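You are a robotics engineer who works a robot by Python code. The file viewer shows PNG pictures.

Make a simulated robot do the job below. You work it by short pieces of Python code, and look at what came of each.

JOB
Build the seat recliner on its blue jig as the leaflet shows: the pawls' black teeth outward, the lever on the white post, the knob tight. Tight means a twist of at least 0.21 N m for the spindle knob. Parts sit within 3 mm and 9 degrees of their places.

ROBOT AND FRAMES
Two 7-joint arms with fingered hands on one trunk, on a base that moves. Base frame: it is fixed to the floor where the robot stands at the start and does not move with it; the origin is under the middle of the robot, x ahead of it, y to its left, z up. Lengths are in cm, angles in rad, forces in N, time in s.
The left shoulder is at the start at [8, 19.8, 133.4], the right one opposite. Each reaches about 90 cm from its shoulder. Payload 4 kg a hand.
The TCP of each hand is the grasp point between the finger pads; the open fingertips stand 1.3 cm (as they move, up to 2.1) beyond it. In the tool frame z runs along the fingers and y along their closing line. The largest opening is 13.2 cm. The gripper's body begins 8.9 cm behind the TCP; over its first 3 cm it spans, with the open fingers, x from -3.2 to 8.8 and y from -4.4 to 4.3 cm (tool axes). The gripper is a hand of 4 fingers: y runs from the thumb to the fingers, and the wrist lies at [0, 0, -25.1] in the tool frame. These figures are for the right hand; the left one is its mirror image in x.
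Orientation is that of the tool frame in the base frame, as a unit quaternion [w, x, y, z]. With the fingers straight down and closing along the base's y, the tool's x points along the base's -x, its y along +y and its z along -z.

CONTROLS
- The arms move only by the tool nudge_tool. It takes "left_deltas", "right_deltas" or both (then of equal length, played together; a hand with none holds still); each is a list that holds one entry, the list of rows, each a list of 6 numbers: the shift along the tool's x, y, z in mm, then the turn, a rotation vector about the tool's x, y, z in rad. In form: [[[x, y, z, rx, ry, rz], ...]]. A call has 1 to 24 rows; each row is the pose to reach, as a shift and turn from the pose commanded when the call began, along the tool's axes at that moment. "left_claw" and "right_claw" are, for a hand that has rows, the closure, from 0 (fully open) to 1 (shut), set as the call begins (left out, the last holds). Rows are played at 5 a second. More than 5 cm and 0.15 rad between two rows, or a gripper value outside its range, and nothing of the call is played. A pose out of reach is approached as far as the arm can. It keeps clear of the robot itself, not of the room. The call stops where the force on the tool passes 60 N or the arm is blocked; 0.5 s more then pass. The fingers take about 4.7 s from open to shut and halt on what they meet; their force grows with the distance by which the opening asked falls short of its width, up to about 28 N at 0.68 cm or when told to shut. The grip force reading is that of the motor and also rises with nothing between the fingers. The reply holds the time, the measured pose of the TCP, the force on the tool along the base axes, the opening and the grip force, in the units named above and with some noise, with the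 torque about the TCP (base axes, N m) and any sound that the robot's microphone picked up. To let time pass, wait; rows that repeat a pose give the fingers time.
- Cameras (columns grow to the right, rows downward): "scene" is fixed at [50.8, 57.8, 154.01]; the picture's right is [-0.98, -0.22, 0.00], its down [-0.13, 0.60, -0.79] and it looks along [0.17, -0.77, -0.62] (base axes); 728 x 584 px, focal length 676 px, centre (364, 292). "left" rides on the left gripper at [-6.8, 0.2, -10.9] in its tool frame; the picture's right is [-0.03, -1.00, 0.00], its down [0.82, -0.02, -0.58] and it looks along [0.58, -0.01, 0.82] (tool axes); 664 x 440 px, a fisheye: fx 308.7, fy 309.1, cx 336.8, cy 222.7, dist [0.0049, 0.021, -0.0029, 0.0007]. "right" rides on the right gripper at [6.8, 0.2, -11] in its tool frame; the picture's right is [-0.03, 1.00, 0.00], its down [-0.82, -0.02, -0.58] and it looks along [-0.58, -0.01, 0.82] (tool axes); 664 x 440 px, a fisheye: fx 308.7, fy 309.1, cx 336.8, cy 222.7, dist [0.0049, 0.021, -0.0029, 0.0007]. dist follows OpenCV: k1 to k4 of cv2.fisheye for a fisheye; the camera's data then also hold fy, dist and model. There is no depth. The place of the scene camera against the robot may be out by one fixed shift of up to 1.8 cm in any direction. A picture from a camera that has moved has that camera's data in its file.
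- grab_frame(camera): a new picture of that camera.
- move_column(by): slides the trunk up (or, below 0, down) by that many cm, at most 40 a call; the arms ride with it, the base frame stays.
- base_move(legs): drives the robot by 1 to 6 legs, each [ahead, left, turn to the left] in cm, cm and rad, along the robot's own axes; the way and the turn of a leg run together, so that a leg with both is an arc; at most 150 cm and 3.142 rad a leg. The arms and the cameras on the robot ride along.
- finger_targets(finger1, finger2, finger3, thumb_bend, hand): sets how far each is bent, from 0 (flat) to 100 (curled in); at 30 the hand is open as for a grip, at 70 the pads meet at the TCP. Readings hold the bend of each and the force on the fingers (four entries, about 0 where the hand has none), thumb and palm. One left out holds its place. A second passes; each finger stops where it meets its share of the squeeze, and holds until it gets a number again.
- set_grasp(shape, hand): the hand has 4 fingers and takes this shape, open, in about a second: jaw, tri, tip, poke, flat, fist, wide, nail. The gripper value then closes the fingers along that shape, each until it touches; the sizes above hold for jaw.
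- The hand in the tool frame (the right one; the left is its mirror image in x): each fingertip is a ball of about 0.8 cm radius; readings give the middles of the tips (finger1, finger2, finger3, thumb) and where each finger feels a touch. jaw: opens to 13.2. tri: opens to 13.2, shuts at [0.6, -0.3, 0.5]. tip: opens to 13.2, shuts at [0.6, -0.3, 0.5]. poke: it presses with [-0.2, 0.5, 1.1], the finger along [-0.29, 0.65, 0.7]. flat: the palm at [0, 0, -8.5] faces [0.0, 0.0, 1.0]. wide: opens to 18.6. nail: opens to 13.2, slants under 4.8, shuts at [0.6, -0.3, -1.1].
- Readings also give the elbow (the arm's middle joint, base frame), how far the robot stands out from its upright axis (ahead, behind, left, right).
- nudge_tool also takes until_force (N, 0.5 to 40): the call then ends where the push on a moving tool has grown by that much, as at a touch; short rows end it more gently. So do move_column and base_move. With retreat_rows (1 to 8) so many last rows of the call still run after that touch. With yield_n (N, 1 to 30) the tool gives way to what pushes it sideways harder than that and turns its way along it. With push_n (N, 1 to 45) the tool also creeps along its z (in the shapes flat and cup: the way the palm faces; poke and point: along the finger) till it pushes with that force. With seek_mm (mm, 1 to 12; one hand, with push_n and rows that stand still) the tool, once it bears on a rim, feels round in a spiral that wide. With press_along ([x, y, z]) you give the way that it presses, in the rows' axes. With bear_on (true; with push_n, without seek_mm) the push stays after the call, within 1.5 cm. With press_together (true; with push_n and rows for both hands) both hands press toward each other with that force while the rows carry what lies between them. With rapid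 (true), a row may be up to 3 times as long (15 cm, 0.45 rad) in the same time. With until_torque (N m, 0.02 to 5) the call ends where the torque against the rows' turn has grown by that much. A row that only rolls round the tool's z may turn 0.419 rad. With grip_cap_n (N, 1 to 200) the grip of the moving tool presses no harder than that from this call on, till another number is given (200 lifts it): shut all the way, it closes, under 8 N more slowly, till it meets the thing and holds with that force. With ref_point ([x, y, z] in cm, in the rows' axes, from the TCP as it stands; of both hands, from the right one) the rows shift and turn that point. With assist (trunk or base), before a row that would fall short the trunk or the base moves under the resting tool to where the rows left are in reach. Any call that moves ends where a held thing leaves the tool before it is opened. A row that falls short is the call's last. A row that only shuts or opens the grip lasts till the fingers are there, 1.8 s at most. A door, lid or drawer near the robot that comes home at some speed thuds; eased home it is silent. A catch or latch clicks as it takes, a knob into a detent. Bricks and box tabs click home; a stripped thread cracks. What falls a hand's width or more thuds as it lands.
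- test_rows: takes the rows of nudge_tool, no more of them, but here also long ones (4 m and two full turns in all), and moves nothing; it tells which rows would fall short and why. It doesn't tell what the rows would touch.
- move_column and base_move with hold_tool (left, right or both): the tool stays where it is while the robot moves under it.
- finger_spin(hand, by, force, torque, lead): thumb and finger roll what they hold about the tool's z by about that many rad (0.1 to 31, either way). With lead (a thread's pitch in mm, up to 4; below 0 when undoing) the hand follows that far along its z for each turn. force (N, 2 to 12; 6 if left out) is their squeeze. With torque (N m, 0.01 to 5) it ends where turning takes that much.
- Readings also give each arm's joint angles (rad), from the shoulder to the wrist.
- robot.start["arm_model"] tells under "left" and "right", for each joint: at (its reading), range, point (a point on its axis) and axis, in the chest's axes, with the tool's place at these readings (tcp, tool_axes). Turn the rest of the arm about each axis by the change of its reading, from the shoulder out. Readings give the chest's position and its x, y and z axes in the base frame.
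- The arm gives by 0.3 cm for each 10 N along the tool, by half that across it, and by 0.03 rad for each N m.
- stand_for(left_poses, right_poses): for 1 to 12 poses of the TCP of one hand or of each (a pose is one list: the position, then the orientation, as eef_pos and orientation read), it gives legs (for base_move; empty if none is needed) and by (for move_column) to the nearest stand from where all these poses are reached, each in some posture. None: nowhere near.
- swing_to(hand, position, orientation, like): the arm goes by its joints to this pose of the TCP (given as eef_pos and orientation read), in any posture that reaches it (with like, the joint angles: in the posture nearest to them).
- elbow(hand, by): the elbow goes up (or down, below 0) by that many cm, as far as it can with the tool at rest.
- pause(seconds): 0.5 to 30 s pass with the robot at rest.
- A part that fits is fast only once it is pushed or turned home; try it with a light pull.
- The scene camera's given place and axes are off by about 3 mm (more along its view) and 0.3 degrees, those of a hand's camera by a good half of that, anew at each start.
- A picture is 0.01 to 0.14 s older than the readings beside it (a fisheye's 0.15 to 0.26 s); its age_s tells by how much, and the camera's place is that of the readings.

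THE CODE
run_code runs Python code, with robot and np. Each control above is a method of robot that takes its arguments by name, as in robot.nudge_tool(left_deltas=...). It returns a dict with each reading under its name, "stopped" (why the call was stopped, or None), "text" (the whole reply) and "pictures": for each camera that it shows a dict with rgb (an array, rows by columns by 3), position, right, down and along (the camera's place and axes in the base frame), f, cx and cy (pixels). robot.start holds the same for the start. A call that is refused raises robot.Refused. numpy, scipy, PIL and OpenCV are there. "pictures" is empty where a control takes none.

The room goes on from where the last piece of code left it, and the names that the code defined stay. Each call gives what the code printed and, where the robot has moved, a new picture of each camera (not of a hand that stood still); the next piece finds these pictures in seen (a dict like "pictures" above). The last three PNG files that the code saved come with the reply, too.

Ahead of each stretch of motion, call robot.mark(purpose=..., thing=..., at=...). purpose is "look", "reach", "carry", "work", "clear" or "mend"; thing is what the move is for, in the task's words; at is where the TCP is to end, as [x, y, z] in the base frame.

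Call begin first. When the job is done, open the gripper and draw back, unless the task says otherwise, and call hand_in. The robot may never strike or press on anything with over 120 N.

Request:
begin()

```text
The code runs in /workdir/runs/start0.
time_s: 0.0
left_eef_pos: [37.27, 11.01, 98.75]
left_orientation: [-0.001, 0.0, 1.0, 0.0]
left_force: [-0.6, 0.2, -0.1]
left_moment: [-0.02, -0.02, -0.01]
left_width: 13.17
left_gripper_force: 0.0
left_shape: jaw
left_bend: [30.0, 30.0, 30.0, 30.0]
left_finger forces: [0.0, 0.1, 0.0, 0.1, 0.1, 0.0]
left_fingertips: [[-1.79, 7.37, 0.52], [1.77, 7.39, 0.51], [1.75, -7.43, 0.51], [-1.83, -7.36, 0.57]]
left_joint angles: [-0.293, -0.869, 1.66, 1.25, 1.92, 2.782, -2.499]
left_elbow: [9.61, 19.03, 113.37]
right_eef_pos: [34.94, -16.84, 98.63]
right_orientation: [0.0, 0.0, 1.0, 0.0]
right_force: [0.7, -0.3, 1.0]
right_moment: [0.0, -0.01, 0.0]
right_width: 13.18
right_gripper_force: 0.1
right_shape: jaw
right_bend: [30.0, 30.0, 30.0, 30.0]
right_finger forces: [0.0, 0.0, 0.0, 0.0, 0.0, 0.0]
right_fingertips: [[1.75, 7.37, 0.47], [-1.8, 7.41, 0.5], [-1.81, -7.37, 0.45], [1.84, -7.41, 0.59]]
right_joint angles: [-0.108, -1.016, 1.632, 1.438, 1.871, 2.836, 0.408]
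right_elbow: [6.47, -19.77, 112.95]
trunk travel left (down, up): [-74.3, 9.7]
robot x, y, heading: [0.26, -0.09, -0.0]
stands out: [46.8, 27.5, 30.3, 27.5]
chest position: [-0.0, 0.08, 133.34]
chest axes: [[1.0, 0.0, -0.0009], [0.0, 1.0, 0.0001], [0.0009, -0.0001, 1.0]]
at 0 s; pictures: scene, right, left
```

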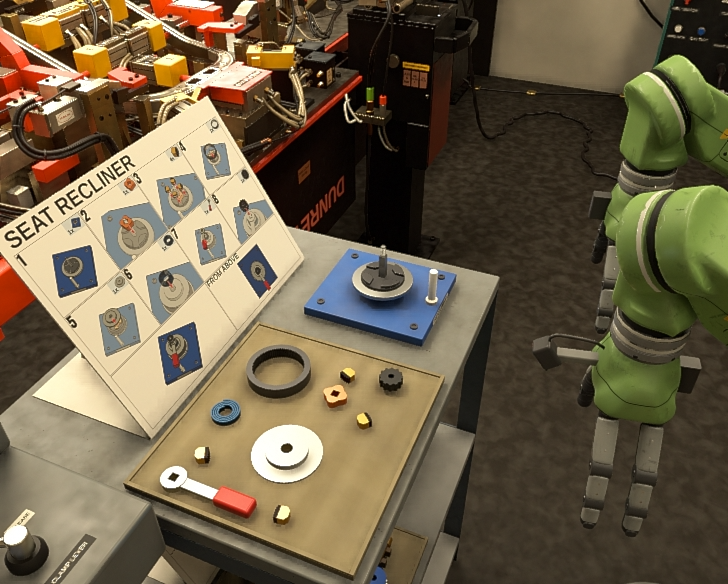

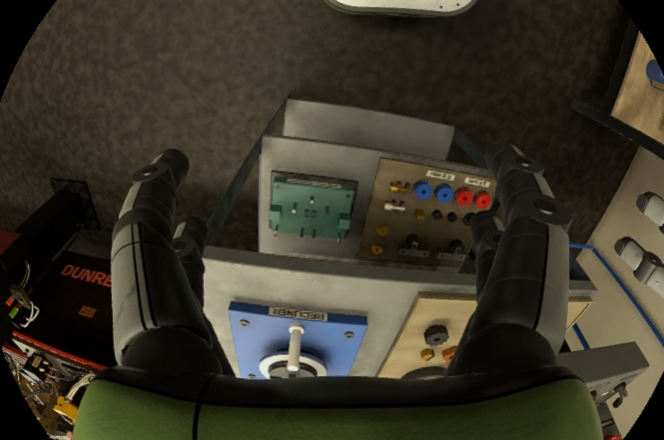

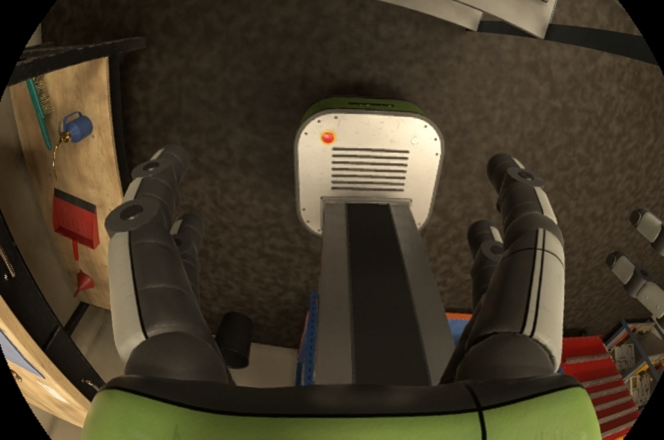

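```python
import numpy as np, cv2, os
from PIL import Image
print(robot.start.keys())
p=robot.start['pictures']
for k,v in p.items():
    print(k,{a:(b if a!='rgb' else b.shape) for a,b in v.items()})
print(robot.start['arm_model'])
def crop(img,box,s,name):
    im=Image.fromarray(np.asarray(img).astype(np.uint8)).crop(box)
    im=im.resize((int(im.width*s),int(im.height*s)),Image.LANCZOS); im.save(name); return im
frames=[robot.grab_frame(camera='scene') for i in range(12)]
print(frames[0].keys())
print(os.listdir('.'))
```

```text
dict_keys(['stopped', 'text', 'time_s', 'left_eef_pos', 'left_orientation', 'left_force', 'left_moment', 'left_width', 'left_gripper_force', 'left_shape', 'left_bend', 'left_finger forces', 'left_fingertips', 'left_joint angles', 'left_elbow', 'right_eef_pos', 'right_orientation', 'right_force', 'right_moment', 'right_width', 'right_gripper_force', 'right_shape', 'right_bend', 'right_finger forces', 'right_fingertips', 'right_joint angles', 'right_elbow', 'trunk travel left (down, up)', 'robot x, y, heading', 'stands out', 'chest position', 'chest axes', 'pictures', 'arm_model'])
scene {'position': array([ 50.8 ,  57.8 , 154.01]), 'right': array([-0.976 , -0.2178,  0.    ]), 'down': array([-0.1344,  0.6024, -0.7868]), 'along': array([ 0.1713, -0.7679, -0.6172]), 'f': 676.0, 'cx': 364.0, 'cy': 292.0, 'age_s': 0.039, 'rgb': (584, 728, 3)}
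right {'position': array([ 28.22, -16.59, 109.58]), 'right': array([ 2.530e-02,  9.997e-01, -5.000e-04]), 'down': array([ 0.8164, -0.0204,  0.5772]), 'along': array([ 0.577 , -0.015 , -0.8166]), 'f': 308.7, 'cx': 336.8, 'cy': 222.7, 'fy': 309.1, 'dist': array([ 0.0049,  0.021 , -0.0029,  0.0007]), 'model': 'fisheye', 'age_s': 0.205, 'rgb': (440, 664, 3)}
left {'position': array([ 44.3 ,  11.21, 109.59]), 'right': array([ 0.0256, -0.9997,  0.0013]), 'down': array([-0.8163, -0.0201,  0.5773]), 'along': array([-0.5771, -0.0158, -0.8165]), 'f': 308.7, 'cx': 336.8, 'cy': 222.7, 'fy': 309.1, 'dist': array([ 0.0049,  0.021 , -0.0029,  0.0007]), 'model': 'fisheye', 'age_s': 0.22, 'rgb': (440, 664, 3)}
{'left': {'at': [-0.29339, -0.86917, 1.65998, 1.24931, 1.91916, 2.78258, -2.49966], 'range': [[-1.8675, 1.8675], [-1.15192, 2.16421], [-0.45379, 1.65806], [0.03491, 2.56563], [-2.86234, 2.86234], [-2.86234, 2.86234], [-3.00197, 3.00197]], 'point': [[7.88, 19.77, 10.02], [7.89, 19.77, 0.02], [-4.38, 23.48, -10.83], [9.48, 19.29, -20.07], [19.37, 16.3, -18.86], [37.08, 10.95, -9.46], [37.09, 10.95, -16.46]], 'axis': [[-0.0009, 0.0001, 1.0], [-0.2892, -0.9573, -0.0001], [-0.2892, -0.9573, -0.0001], [-0.2892, -0.9573, -0.0001], [-0.8534, 0.2579, -0.453], [-0.6943, 0.5185, 0.4991], [-0.0012, 0.0005, 1.0]], 'slides': [False, False, False, False, False, False, False], 'tcp': [37.11, 10.94, -34.59], 'tool_axes': [[-1.0, -0.0003, -0.0012], [-0.0003, 1.0, -0.0005], [0.0012, -0.0005, -1.0]]}, 'right': {'at': [-0.10873, -1.01543, 1.63101, 1.43867, 1.87029, 2.83529, 0.40823], 'range': [[-1.8675, 1.8675], [-1.15192, 2.16421], [-0.45379, 1.65806], [0.03491, 2.56563], [-2.86234, 2.86234], [-2.86234, 2.86234], [-3.00197, 3.00197]], 'point': [[7.88, -19.74, 10.03], [7.89, -19.74, 0.02], [-6.29, -21.29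, -8.84], [6.28, -19.92, -20.46], [16.54, -18.8, -19.1], [34.79, -16.8, -9.44], [34.8, -16.8, -16.44]], 'axis': [[0.0009, -0.0001, -1.0], [0.1085, -0.9941, 0.0002], [0.1085, -0.9941, 0.0002], [0.1085, -0.9941, 0.0002], [0.8797, 0.0961, 0.4657], [0.7953, 0.3437, -0.4993], [0.001, 0.0001, -1.0]], 'slides': [False, False, False, False, False, False, False], 'tcp': [34.82, -16.8, -34.58], 'tool_axes': [[-1.0, 0.0001, -0.001], [0.0001, 1.0, 0.0001], [0.001, 0.0001, -1.0]]}}
dict_keys(['stopped', 'text', 'taken', 'pictures'])
['now.json', '.link', '.new', '.mark', '.shown', 'printed.txt', 'pics']
at 0 s; pictures: none, as the robot has not moved
```

```python
fr=np.array([f['pictures']['scene']['rgb'] for f in frames]).astype(float)
print(fr.std(0).mean())
S0=fr.mean(0)
crop(S0,(0,90,310,440),4,'a.png');crop(S0,(290,225,470,355),7,'b.png');crop(S0,(140,325,430,545),5,'c.png')
print(os.listdir('pics'))
```

```text
0.7207209807167133
['001_scene.png', '001_right.png', '009_scene.png', '000_scene.png', '013_scene.png', '010_scene.png', '000_left.json', '011_scene.png', '006_scene.png', '001_right.json', '000_left.png', '009_scene.json', '002_scene.png', '007_scene.png', '011_scene.json', '000_scene.json', '005_scene.png', '013_scene.json', '005_scene.json', '003_scene.json', '003_scene.png', '000_right.png', '001_left.png', '006_scene.json', '001_left.json', '007_scene.json', '008_scene.png', '004_scene.json', '010_scene.json', '002_scene.json', '012_scene.png', '004_scene.png', '008_scene.json', '001_scene.json', '000_right.json', '012_scene.json']
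at 0 s; pictures: a.png, b.png, c.png
```

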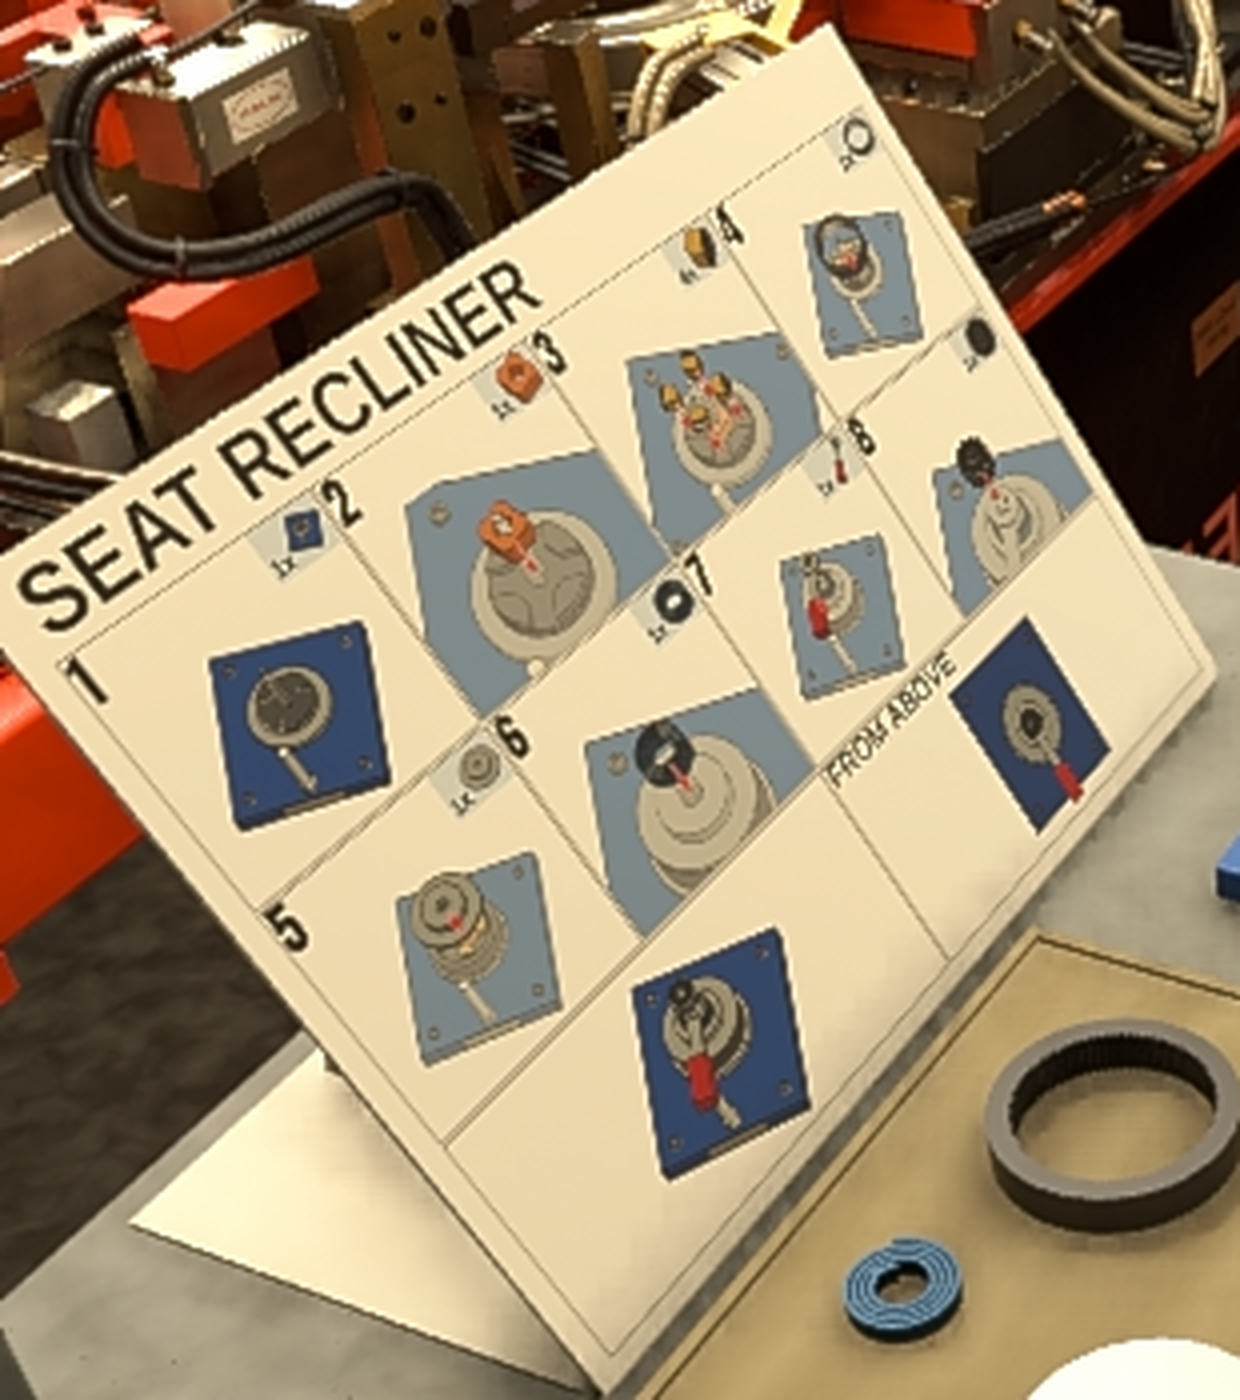

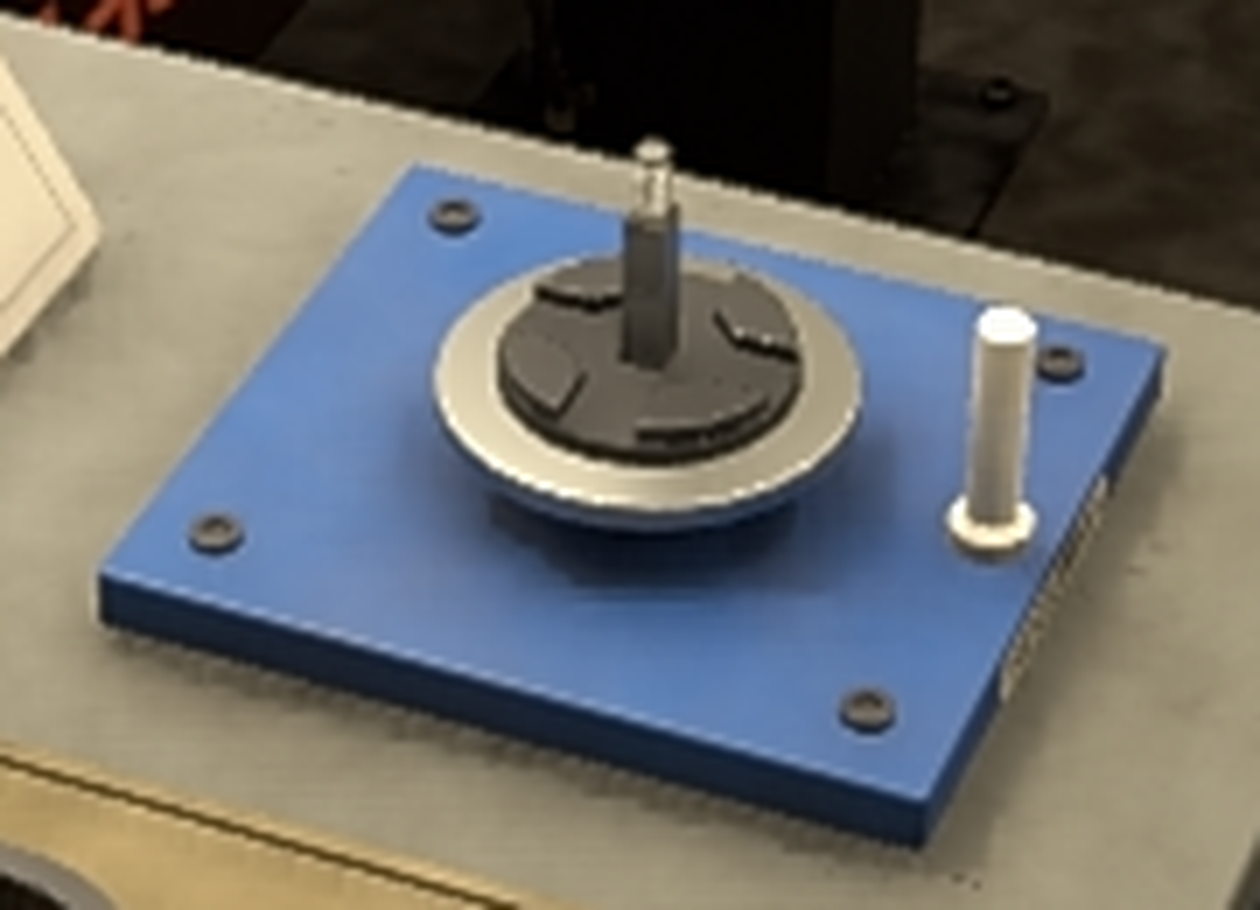

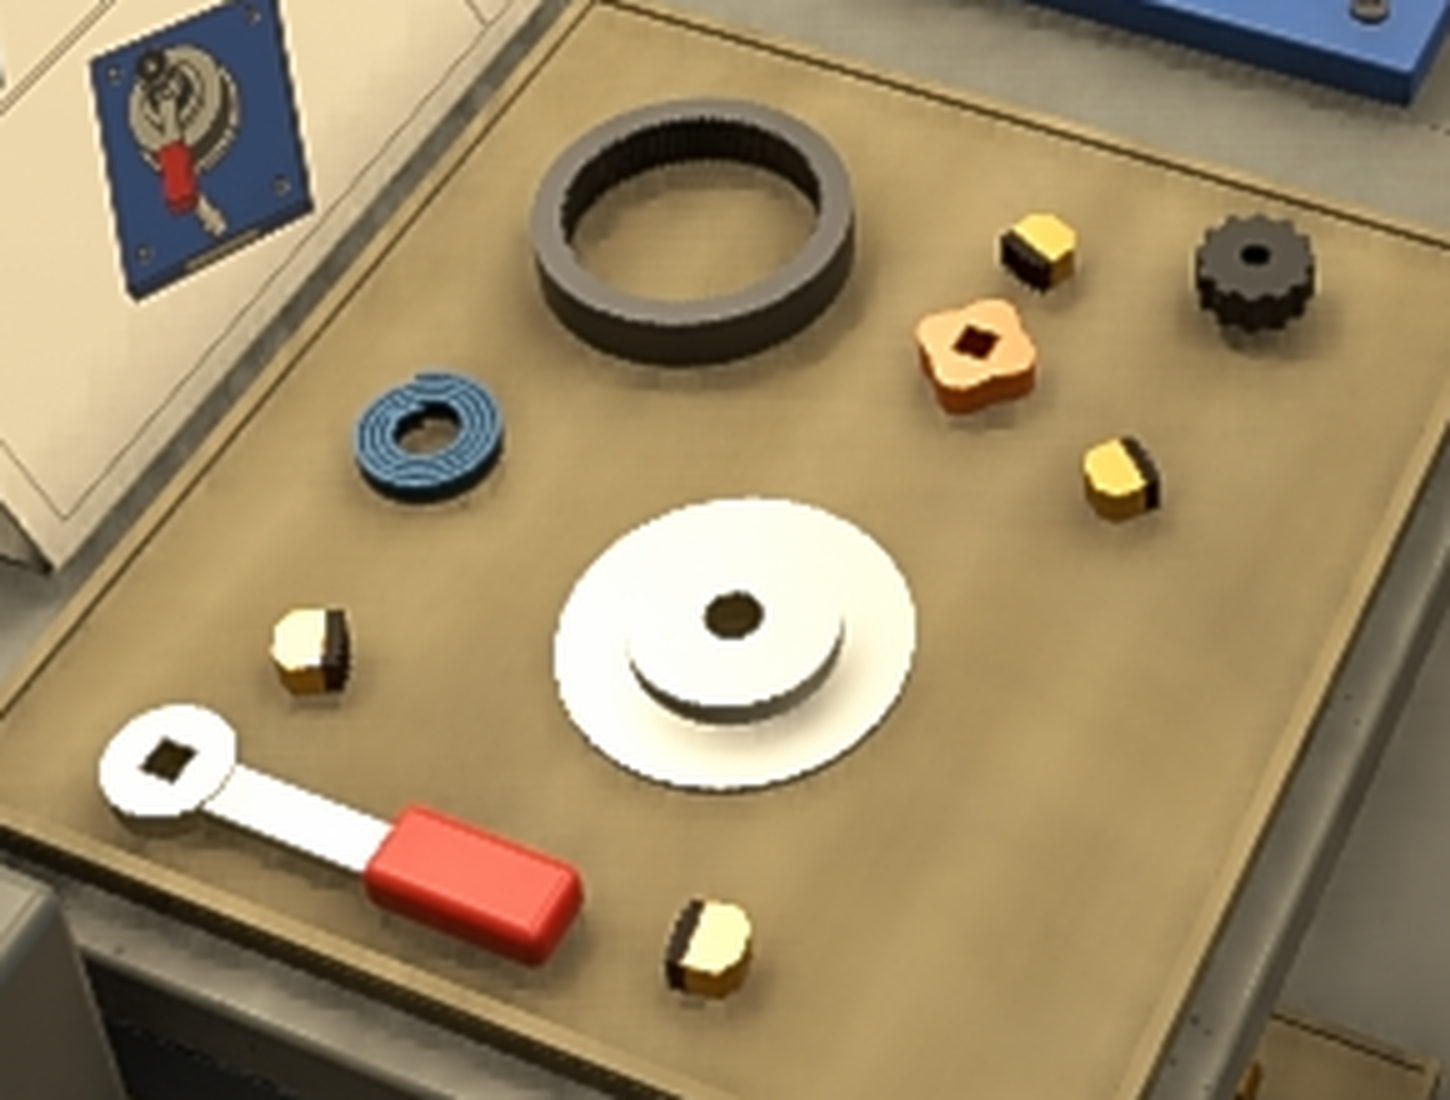

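```python
def A(x,y): return (x/4,90+y/4)
src=np.float32([A(58,660),A(862,108),A(1203,665),A(612,1356)])
W,H=1600,1200
dst=np.float32([(0,0),(W,0),(W,H),(0,H)])
M=cv2.getPerspectiveTransform(src-0.5,dst)
L=cv2.warpPerspective(S0.astype(np.float32),M,(W,H),flags=cv2.INTER_LANCZOS4)
Image.fromarray(L.clip(0,255).astype(np.uint8)).save('a.png')
fr=[robot.grab_frame(camera='right')['pictures']['right'] for i in range(10)]
R0=dict(fr[0]);R0['rgb']=np.mean([f['rgb'] for f in fr],0)
crop(R0['rgb'],(200,240,500,400),5,'b.png')
```

```text
at 0 s; pictures: a.png, b.png
```

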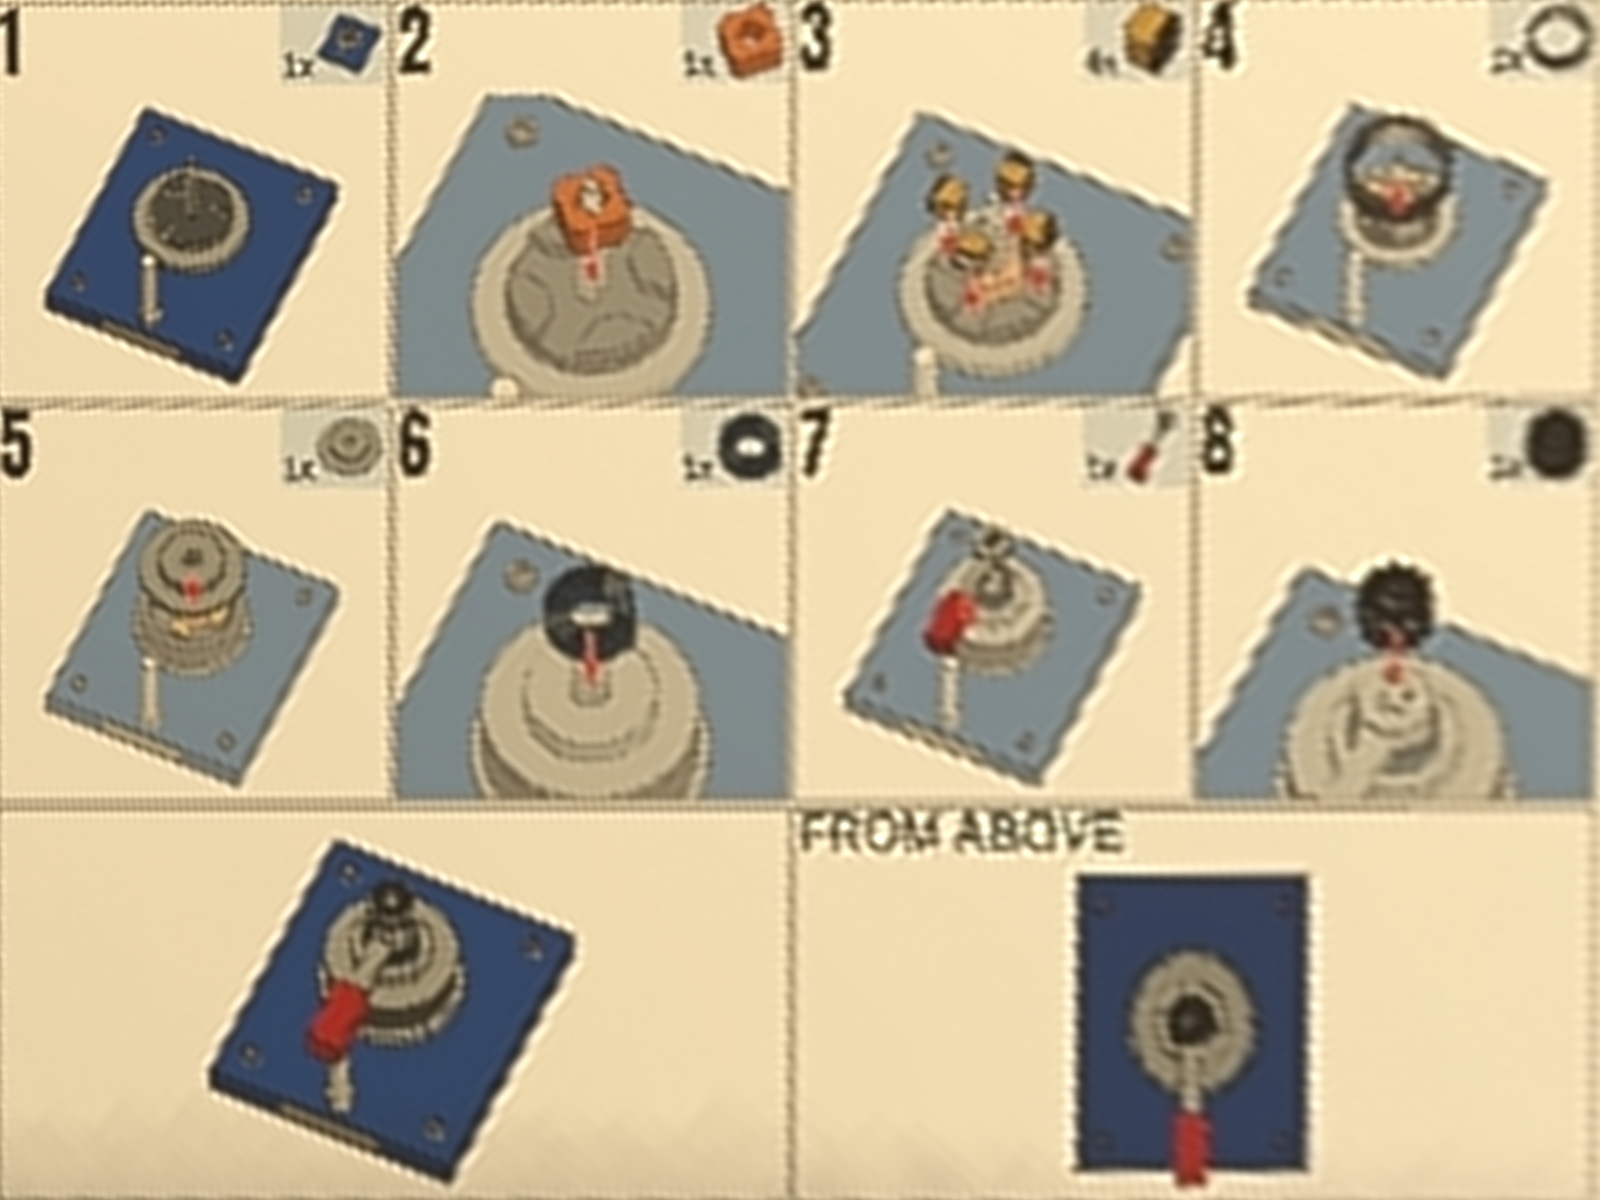

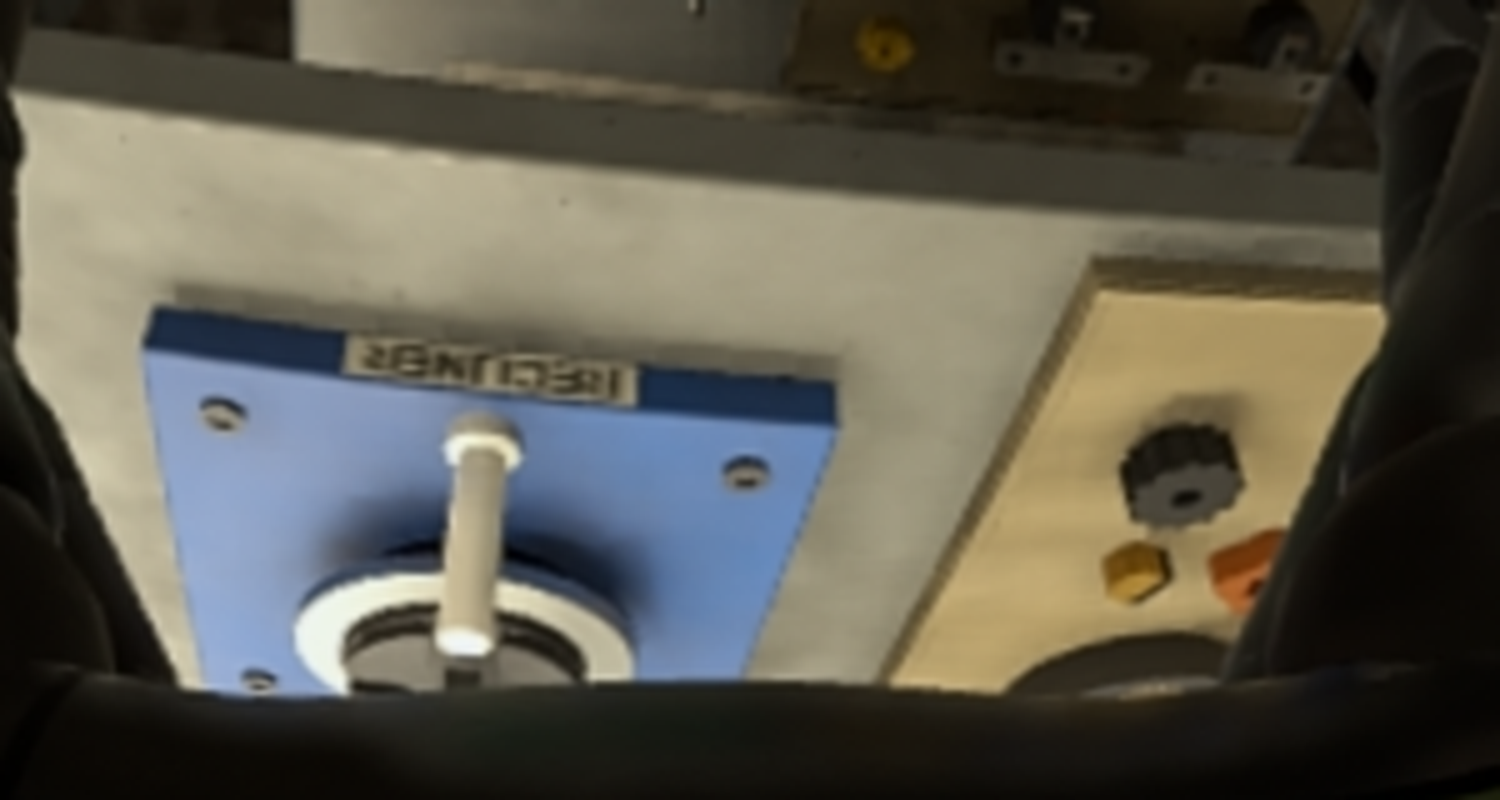

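```python
from scipy.spatial.transform import Rotation as Rot
from scipy.optimize import least_squares
np.set_printoptions(precision=3,suppress=True,linewidth=160)
SC=dict(p['scene']);SC['rgb']=S0
def ray(c,u,v):
    # u,v in continuous pixel coordinates (edge origin)
    if c.get('model')=='fisheye':
        x=(u-c['cx'])/c['f'];y=(v-c['cy'])/c['fy'];td=np.hypot(x,y);k=c['dist'];t=td
        for i in range(20):
            t=t-(t*(1+k[0]*t**2+k[1]*t**4+k[2]*t**6+k[3]*t**8)-td)/(1+3*k[0]*t**2+5*k[1]*t**4+7*k[2]*t**6+9*k[3]*t**8)
        s=np.sin(t)/max(td,1e-9);d=np.array([x*s,y*s,np.cos(t)])
    else:
        d=np.array([(u-c['cx'])/c['f'],(v-c['cy'])/c['f'],1])
    d=d[0]*c['right']+d[1]*c['down']+d[2]*c['along']
    return np.array(c['position'],float),d/np.linalg.norm(d)
def proj(c,P):
    P=np.asarray(P,float)-c['position']
    x=P@c['right'];y=P@c['down'];z=P@c['along']
    if c.get('model')=='fisheye':
        r=np.hypot(x,y);t=np.arctan2(r,z);k=c['dist'];td=t*(1+k[0]*t**2+k[1]*t**4+k[2]*t**6+k[3]*t**8)
        s=td/np.maximum(r,1e-9)
        return np.stack([c['cx']+c['f']*x*s,c['cy']+c['fy']*y*s],-1)
    return np.stack([c['cx']+c['f']*x/z,c['cy']+c['f']*y/z],-1)
def onz(c,u,v,z):
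    o,d=ray(c,u,v);return o+d*(z-o[2])/d[2]
def tri(rs):
    Am=np.zeros((3,3));b=np.zeros(3)
    for o,d in rs:
        Pm=np.eye(3)-np.outer(d,d);Am+=Pm;b+=Pm@o
    X=np.linalg.solve(Am,b)
    return X,[np.linalg.norm(np.cross(X-o,d)) for o,d in rs]
def B(x,y): return (290+x/7,225+y/7)
def C(x,y): return (140+x/5,325+y/5)
def Rr(x,y): return (200+x/5,240+y/5)
pairs={'post':(B(1006,325),Rr(464,641)),'scrL':(B(867,705),Rr(746,477)),'scrR':(B(1058,360),Rr(222,418)),'cornL':(B(928,802),Rr(836,427)),'cornR':(B(1165,347),Rr(145,346)),'scrFR':(B(454,213),Rr(258,685)),'knob':(C(1254,255),Rr(1186,496)),'pawl':(C(1044,235),Rr(1132,583)),'tray':((444.5,376.5),Rr(1095,280))}
for k,(a,b) in pairs.items(): print(k,*tri([ray(SC,*a),ray(R0,*b)]))
```

```text
post [ 58.039 -22.324  94.483] [np.float64(0.6348319106243551), np.float64(0.6348319106243592)]
scrL [ 59.682 -16.191  88.995] [np.float64(0.5069726544581478), np.float64(0.5069726544581364)]
scrR [ 57.365 -28.512  89.196] [np.float64(0.6062959977714966), np.float64(0.6062959977715044)]
cornL [ 58.07  -14.044  88.632] [np.float64(0.4050190753284119), np.float64(0.4050190753284119)]
cornR [ 55.062 -29.87   88.944] [np.float64(0.6122306331139283), np.float64(0.6122306331139378)]
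scrFR [ 72.157 -31.266  89.034] [np.float64(0.6679685605954893), np.float64(0.6679685605954765)]
knob [60.986 -5.149 89.369] [np.float64(0.4317695499857505), np.float64(0.43176954998574196)]
pawl [66.779 -5.306 88.588] [np.float64(0.5123870372358874), np.float64(0.5123870372358911)]
tray [54.111 -8.352 87.765] [np.float64(0.3429429058224175), np.float64(0.3429429058224593)]
at 0 s; pictures: none, as the robot has not moved
```

```python
from PIL import ImageDraw
def Rq(q): return Rot.from_quat([q[1],q[2],q[3],q[0]])
def qR(R):
    q=R.as_quat();return [float(q[3]),float(q[0]),float(q[1]),float(q[2])]
def tips(r,h): return np.array(r[h+'_eef_pos'])+Rq(r[h+'_orientation']).apply(np.array(r[h+'_fingertips']))
def view(c,box,s,name,pts=(),circ=(),lines=(),gamma=1):
    img=np.asarray(c['rgb']).astype(float)
    img=255*(img/255)**gamma
    im=Image.fromarray(img.clip(0,255).astype(np.uint8)).crop(box)
    im=im.resize((int(im.width*s),int(im.height*s)),Image.BICUBIC);d=ImageDraw.Draw(im)
    f=lambda P:(proj(c,P)-box[:2])*s
    for P in pts:
        u,v=f(P);d.line([u-6,v,u+6,v],fill='red');d.line([u,v-6,u,v+6],fill='red')
    for P,r in circ:
        u,v=f(P);rr=r*c['f']/np.linalg.norm(P-c['position'])*s;d.ellipse([u-rr,v-rr,u+rr,v+rr],outline='cyan')
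    for Ls in lines:
        d.line([tuple(x) for x in f(np.array(Ls))],fill=(0,255,0))
    im.save(name);return im
st=robot.start
T=np.vstack([tips(st,'left'),tips(st,'right')]);print(T,proj(SC,T))
view(SC,(560,410,680,550),8,'a.png',T,[(t,.8) for t in T],gamma=.7)
view(SC,(570,240,660,350),8,'b.png',T,[(t,.8) for t in T],gamma=.7)
view(R0,(0,0,664,440),2,'c.png',T[4:],[(t,.8) for t in T[4:]],gamma=.6)
```

```text
[[ 39.059  18.38   98.226]
 [ 35.499  18.4    98.244]
 [ 35.519   3.58   98.244]
 [ 39.099   3.65   98.176]
 [ 33.19   -9.47   98.16 ]
 [ 36.74   -9.43   98.13 ]
 [ 36.75  -24.21   98.18 ]
 [ 33.1   -24.25   98.04 ]] [[580.152 526.236]
 [620.171 533.832]
 [609.993 414.141]
 [575.956 409.624]
 [622.968 339.063]
 [593.073 335.26 ]
 [588.614 266.48 ]
 [615.362 270.466]]
at 0 s; pictures: a.png, b.png, c.png
```

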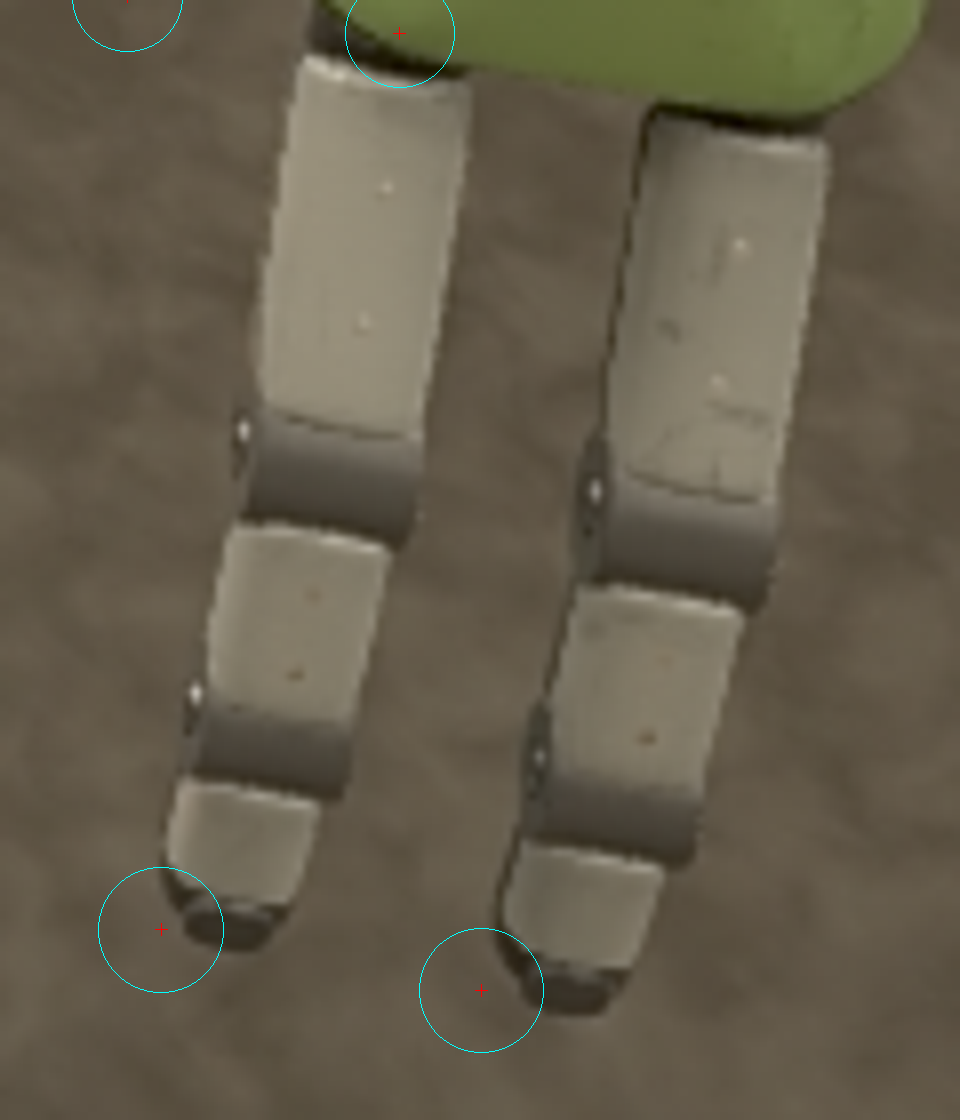

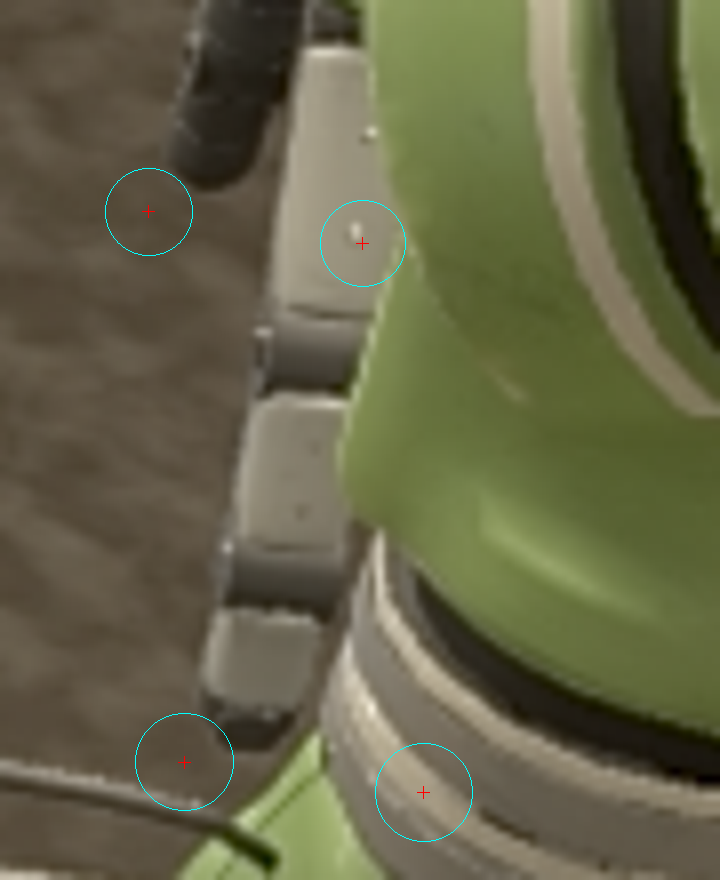

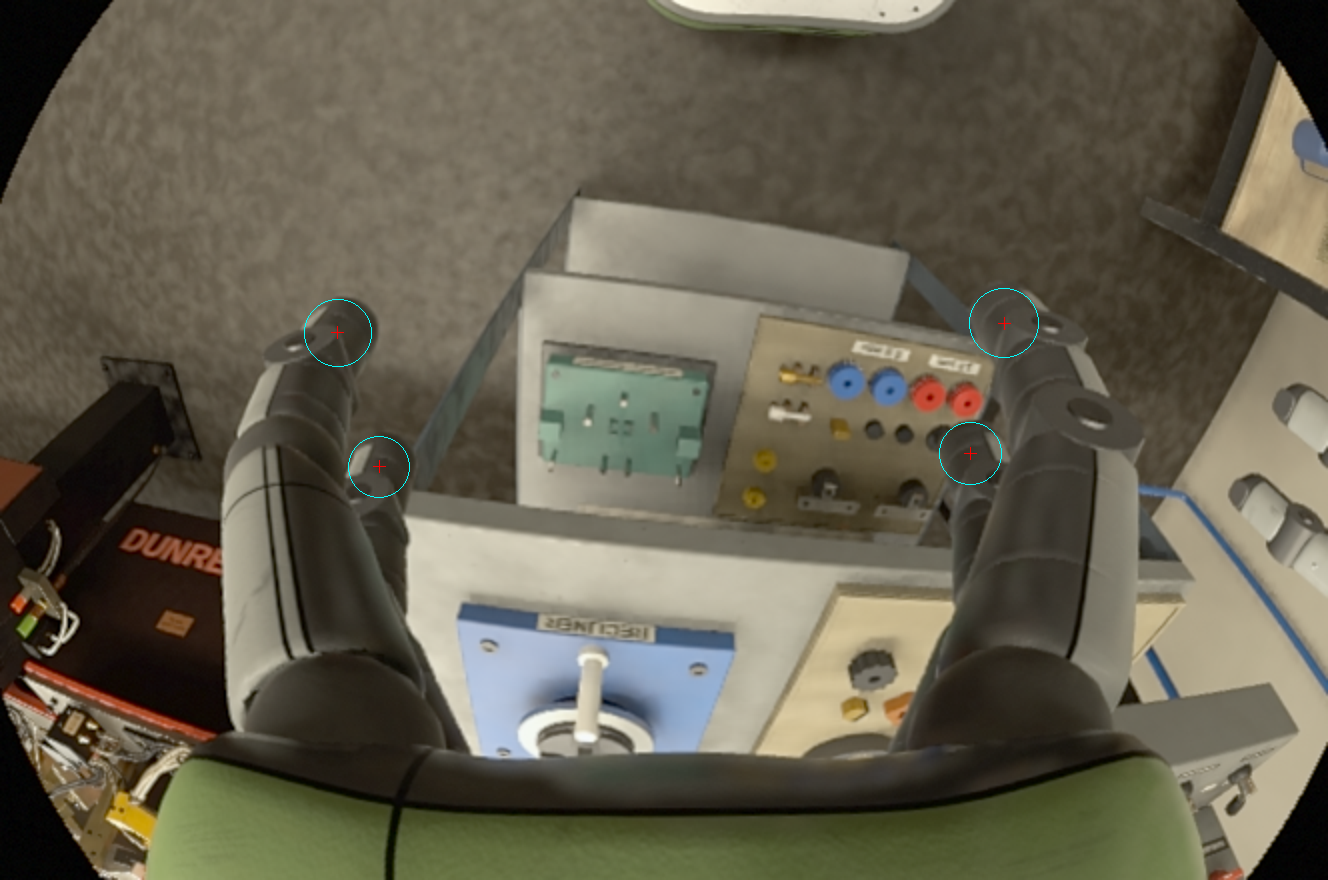

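```python
SC0=dict(SC)
def adj(c,x):
    c=dict(c);R=Rot.from_rotvec(x[3:6]);c['position']=np.array(c['position'])+x[:3]
    for k in('right','down','along'):c[k]=R.apply(c[k])
    return c
obsT=[(T[0],(560+233/8,410+890/8)),(T[1],(560+567/8,410+953/8)),(T[5],(570+252/8,240+702/8)),(T[6],(570+212/8,240+148/8))]
def res(x):
    c=adj(SC0,x);r=[]
    for P,uv in obsT:r+=list((proj(c,P)-uv)/1.0)
    for k,(a,b) in pairs.items():
        o1,d1=ray(c,*a);o2,d2=ray(R0,*b);n=np.cross(d1,d2);r.append((o1-o2)@n/np.linalg.norm(n)/0.3)
    r+=list(x[:3]/1.0)+list(x[3:]/0.004)
    return r
so=least_squares(res,np.zeros(6));print(so.x,so.fun)
SC=adj(SC0,so.x)
for k,(a,b) in pairs.items(): print(k,*tri([ray(SC,*a),ray(R0,*b)]))
def top(c,cx,cy,z,half,px=1000,name=None,gamma=1,grid=1,gain=1,lines=(),pts=()):
    # picture up = +x, picture left = +y
    s=px/(2*half);ii=(np.arange(px)+.5)/s-half
    Y,X=np.meshgrid(cy-ii,cx-ii)
    uv=proj(c,np.stack([X,Y,np.full_like(X,z)],-1)).astype(np.float32)-0.5
    img=cv2.remap(np.asarray(c['rgb']).astype(np.float32),uv[...,0],uv[...,1],cv2.INTER_CUBIC)
    img=255*((img*gain).clip(0,255)/255)**gamma
    im=Image.fromarray(img.astype(np.uint8));d=ImageDraw.Draw(im)
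    f=lambda P:((cy+half-P[1])*s,(cx+half-P[0])*s)
    if grid:
        for gx in np.arange(np.ceil((cx-half)/grid)*grid,cx+half,grid):
            d.text((2,f((gx,0))[1]-5),'%g'%gx,fill='cyan')
            for gy in np.arange(np.ceil((cy-half)/grid)*grid,cy+half,grid):
                u,v=f((gx,gy));d.line([u-2,v,u+2,v],fill='cyan');d.line([u,v-2,u,v+2],fill='cyan')
        for gy in np.arange(np.ceil((cy-half)/grid)*grid,cy+half,grid): d.text((f((0,gy))[0]-5,2),'%g'%gy,fill='cyan')
    for Ls in lines:
        Ls=np.array(Ls,float)
        if Ls.shape[1]==3:
            o=c['position'];Ls=o+(Ls-o)*((z-o[2])/(Ls[:,2]-o[2]))[:,None]
        d.line([f(P) for P in Ls],fill=(0,255,0))
    for P in pts:
        P=np.array(P,float)
        if len(P)==3:o=c['position'];P=o+(P-o)*(z-o[2])/(P[2]-o[2])
        u,v=f(P);d.line([u-6,v,u+6,v],fill='red');d.line([u,v-6,u,v+6],fill='red')
    if name:im.save(name)
    return im
top(SC,70,0,87.5,40,1400,'a.png',grid=5)
```

```text
[ 0.474 -0.701 -1.759  0.003  0.003  0.004] [ 0.297 -0.149 -0.258 -0.079 -0.292 -0.484 -0.358 -0.534  0.473  0.458  0.341  0.094  0.437 -0.041  0.61   0.727  0.572  0.474 -0.701 -1.759  0.757  0.773
  0.885]
post [ 58.7   -22.17   93.603] [np.float64(0.07088659756568234), np.float64(0.07088659756568773)]
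scrL [ 60.307 -15.935  88.134] [np.float64(0.06873505292666536), np.float64(0.06873505292666572)]
scrR [ 58.075 -28.569  88.124] [np.float64(0.05114281155807395), np.float64(0.05114281155810346)]
cornL [ 58.698 -13.754  87.779] [np.float64(0.014106330007579269), np.float64(0.014106330007591024)]
cornR [ 55.801 -30.023  87.792] [np.float64(0.06552052869429048), np.float64(0.06552052869429807)]
scrFR [ 72.667 -31.12   88.168] [np.float64(0.0061024643908353165), np.float64(0.006102464390844227)]
knob [61.5   -4.712 88.711] [np.float64(0.09153473004859401), np.float64(0.09153473004858174)]
pawl [67.211 -4.894 87.963] [np.float64(0.10910960151732392), np.float64(0.10910960151731618)]
tray [54.727 -7.962 86.951] [np.float64(0.08584965393166506), np.float64(0.08584965393166208)]
at 0 s; pictures: a.png
```

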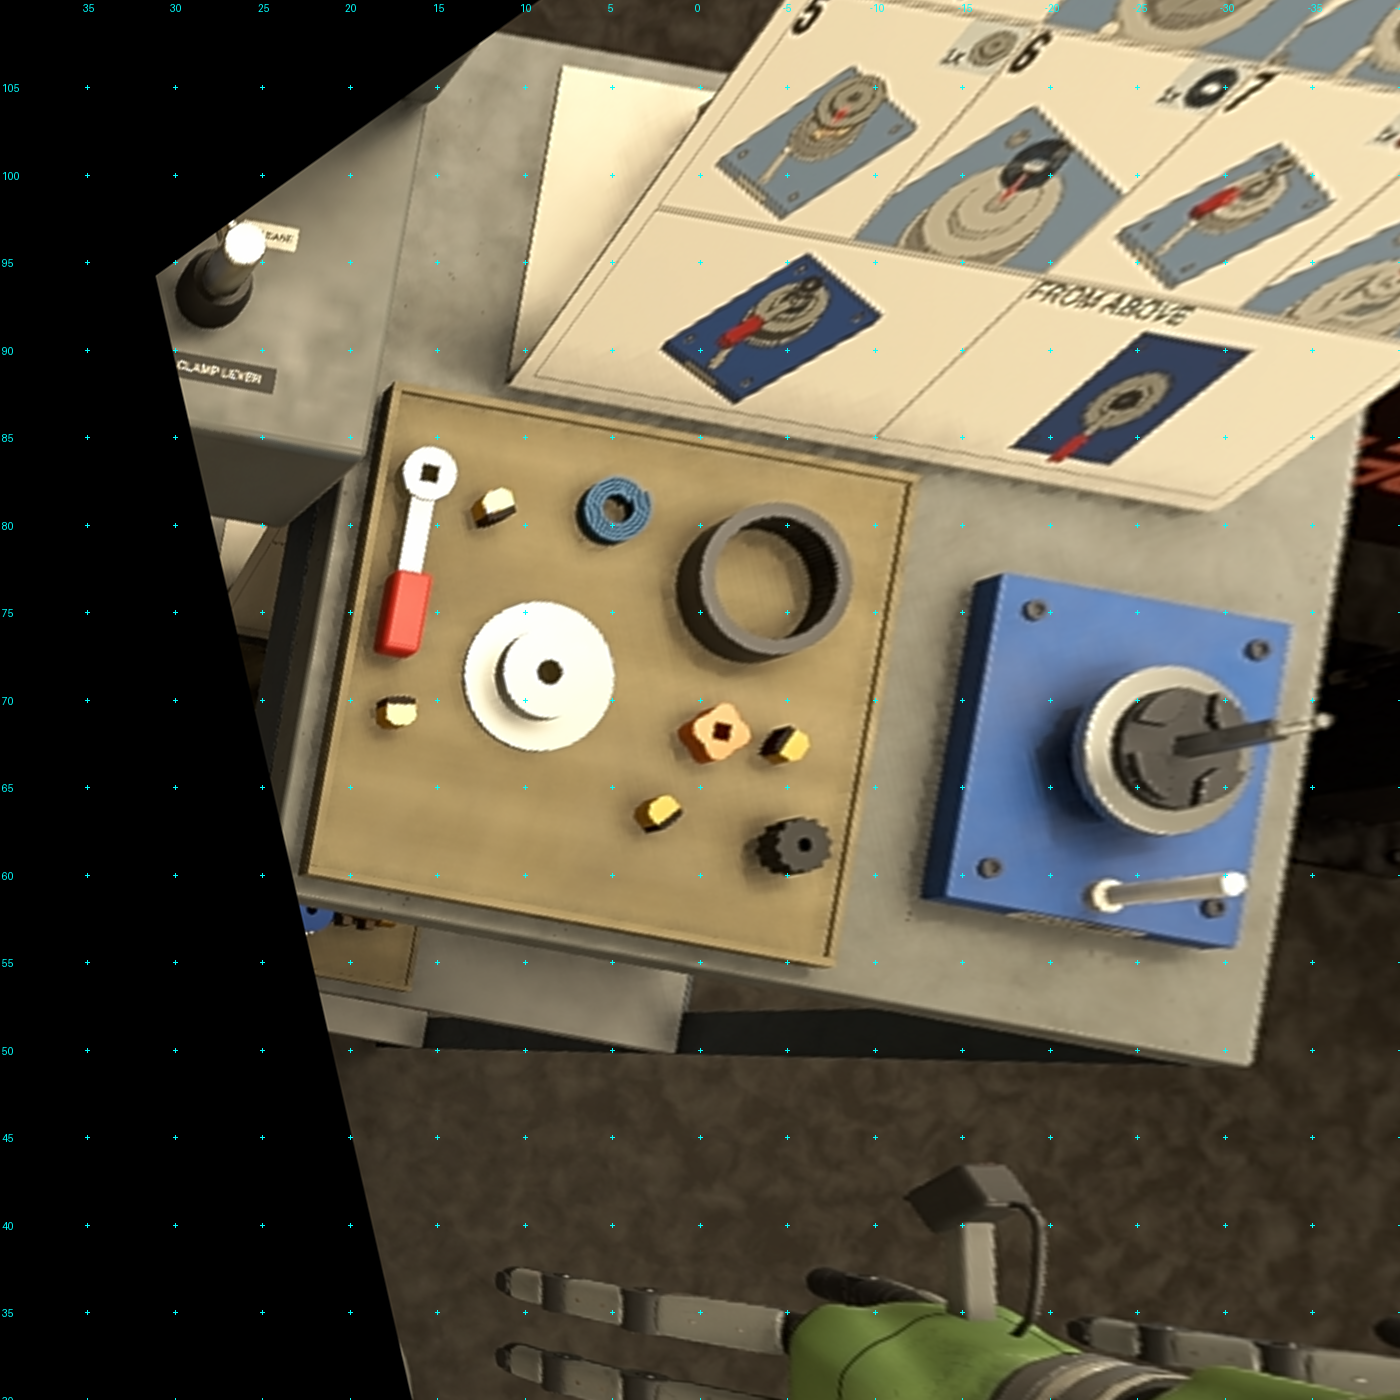

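```python
fr=[robot.grab_frame(camera='left')['pictures']['left'] for i in range(5)]
L0=dict(fr[0]);L0['rgb']=np.mean([f['rgb'] for f in fr],0)
top(L0,0,20,0,130,900,'a.png',grid=20,gamma=.7)
top(R0,80,20,0,130,900,'b.png',grid=20,gamma=.7)
view(R0,(480,0,664,440),3,'c.png',gamma=.7)
print(onz(L0,145,45,0),onz(R0,575,105,0),onz(R0,290,97,0),onz(R0,448,123,0))
```

```text
[45.644 82.237 -0.   ] [47.258 83.723  0.   ] [ 50.72  -33.818   0.   ] [60.676 24.53   0.   ]
at 0 s; pictures: a.png, b.png, c.png
```

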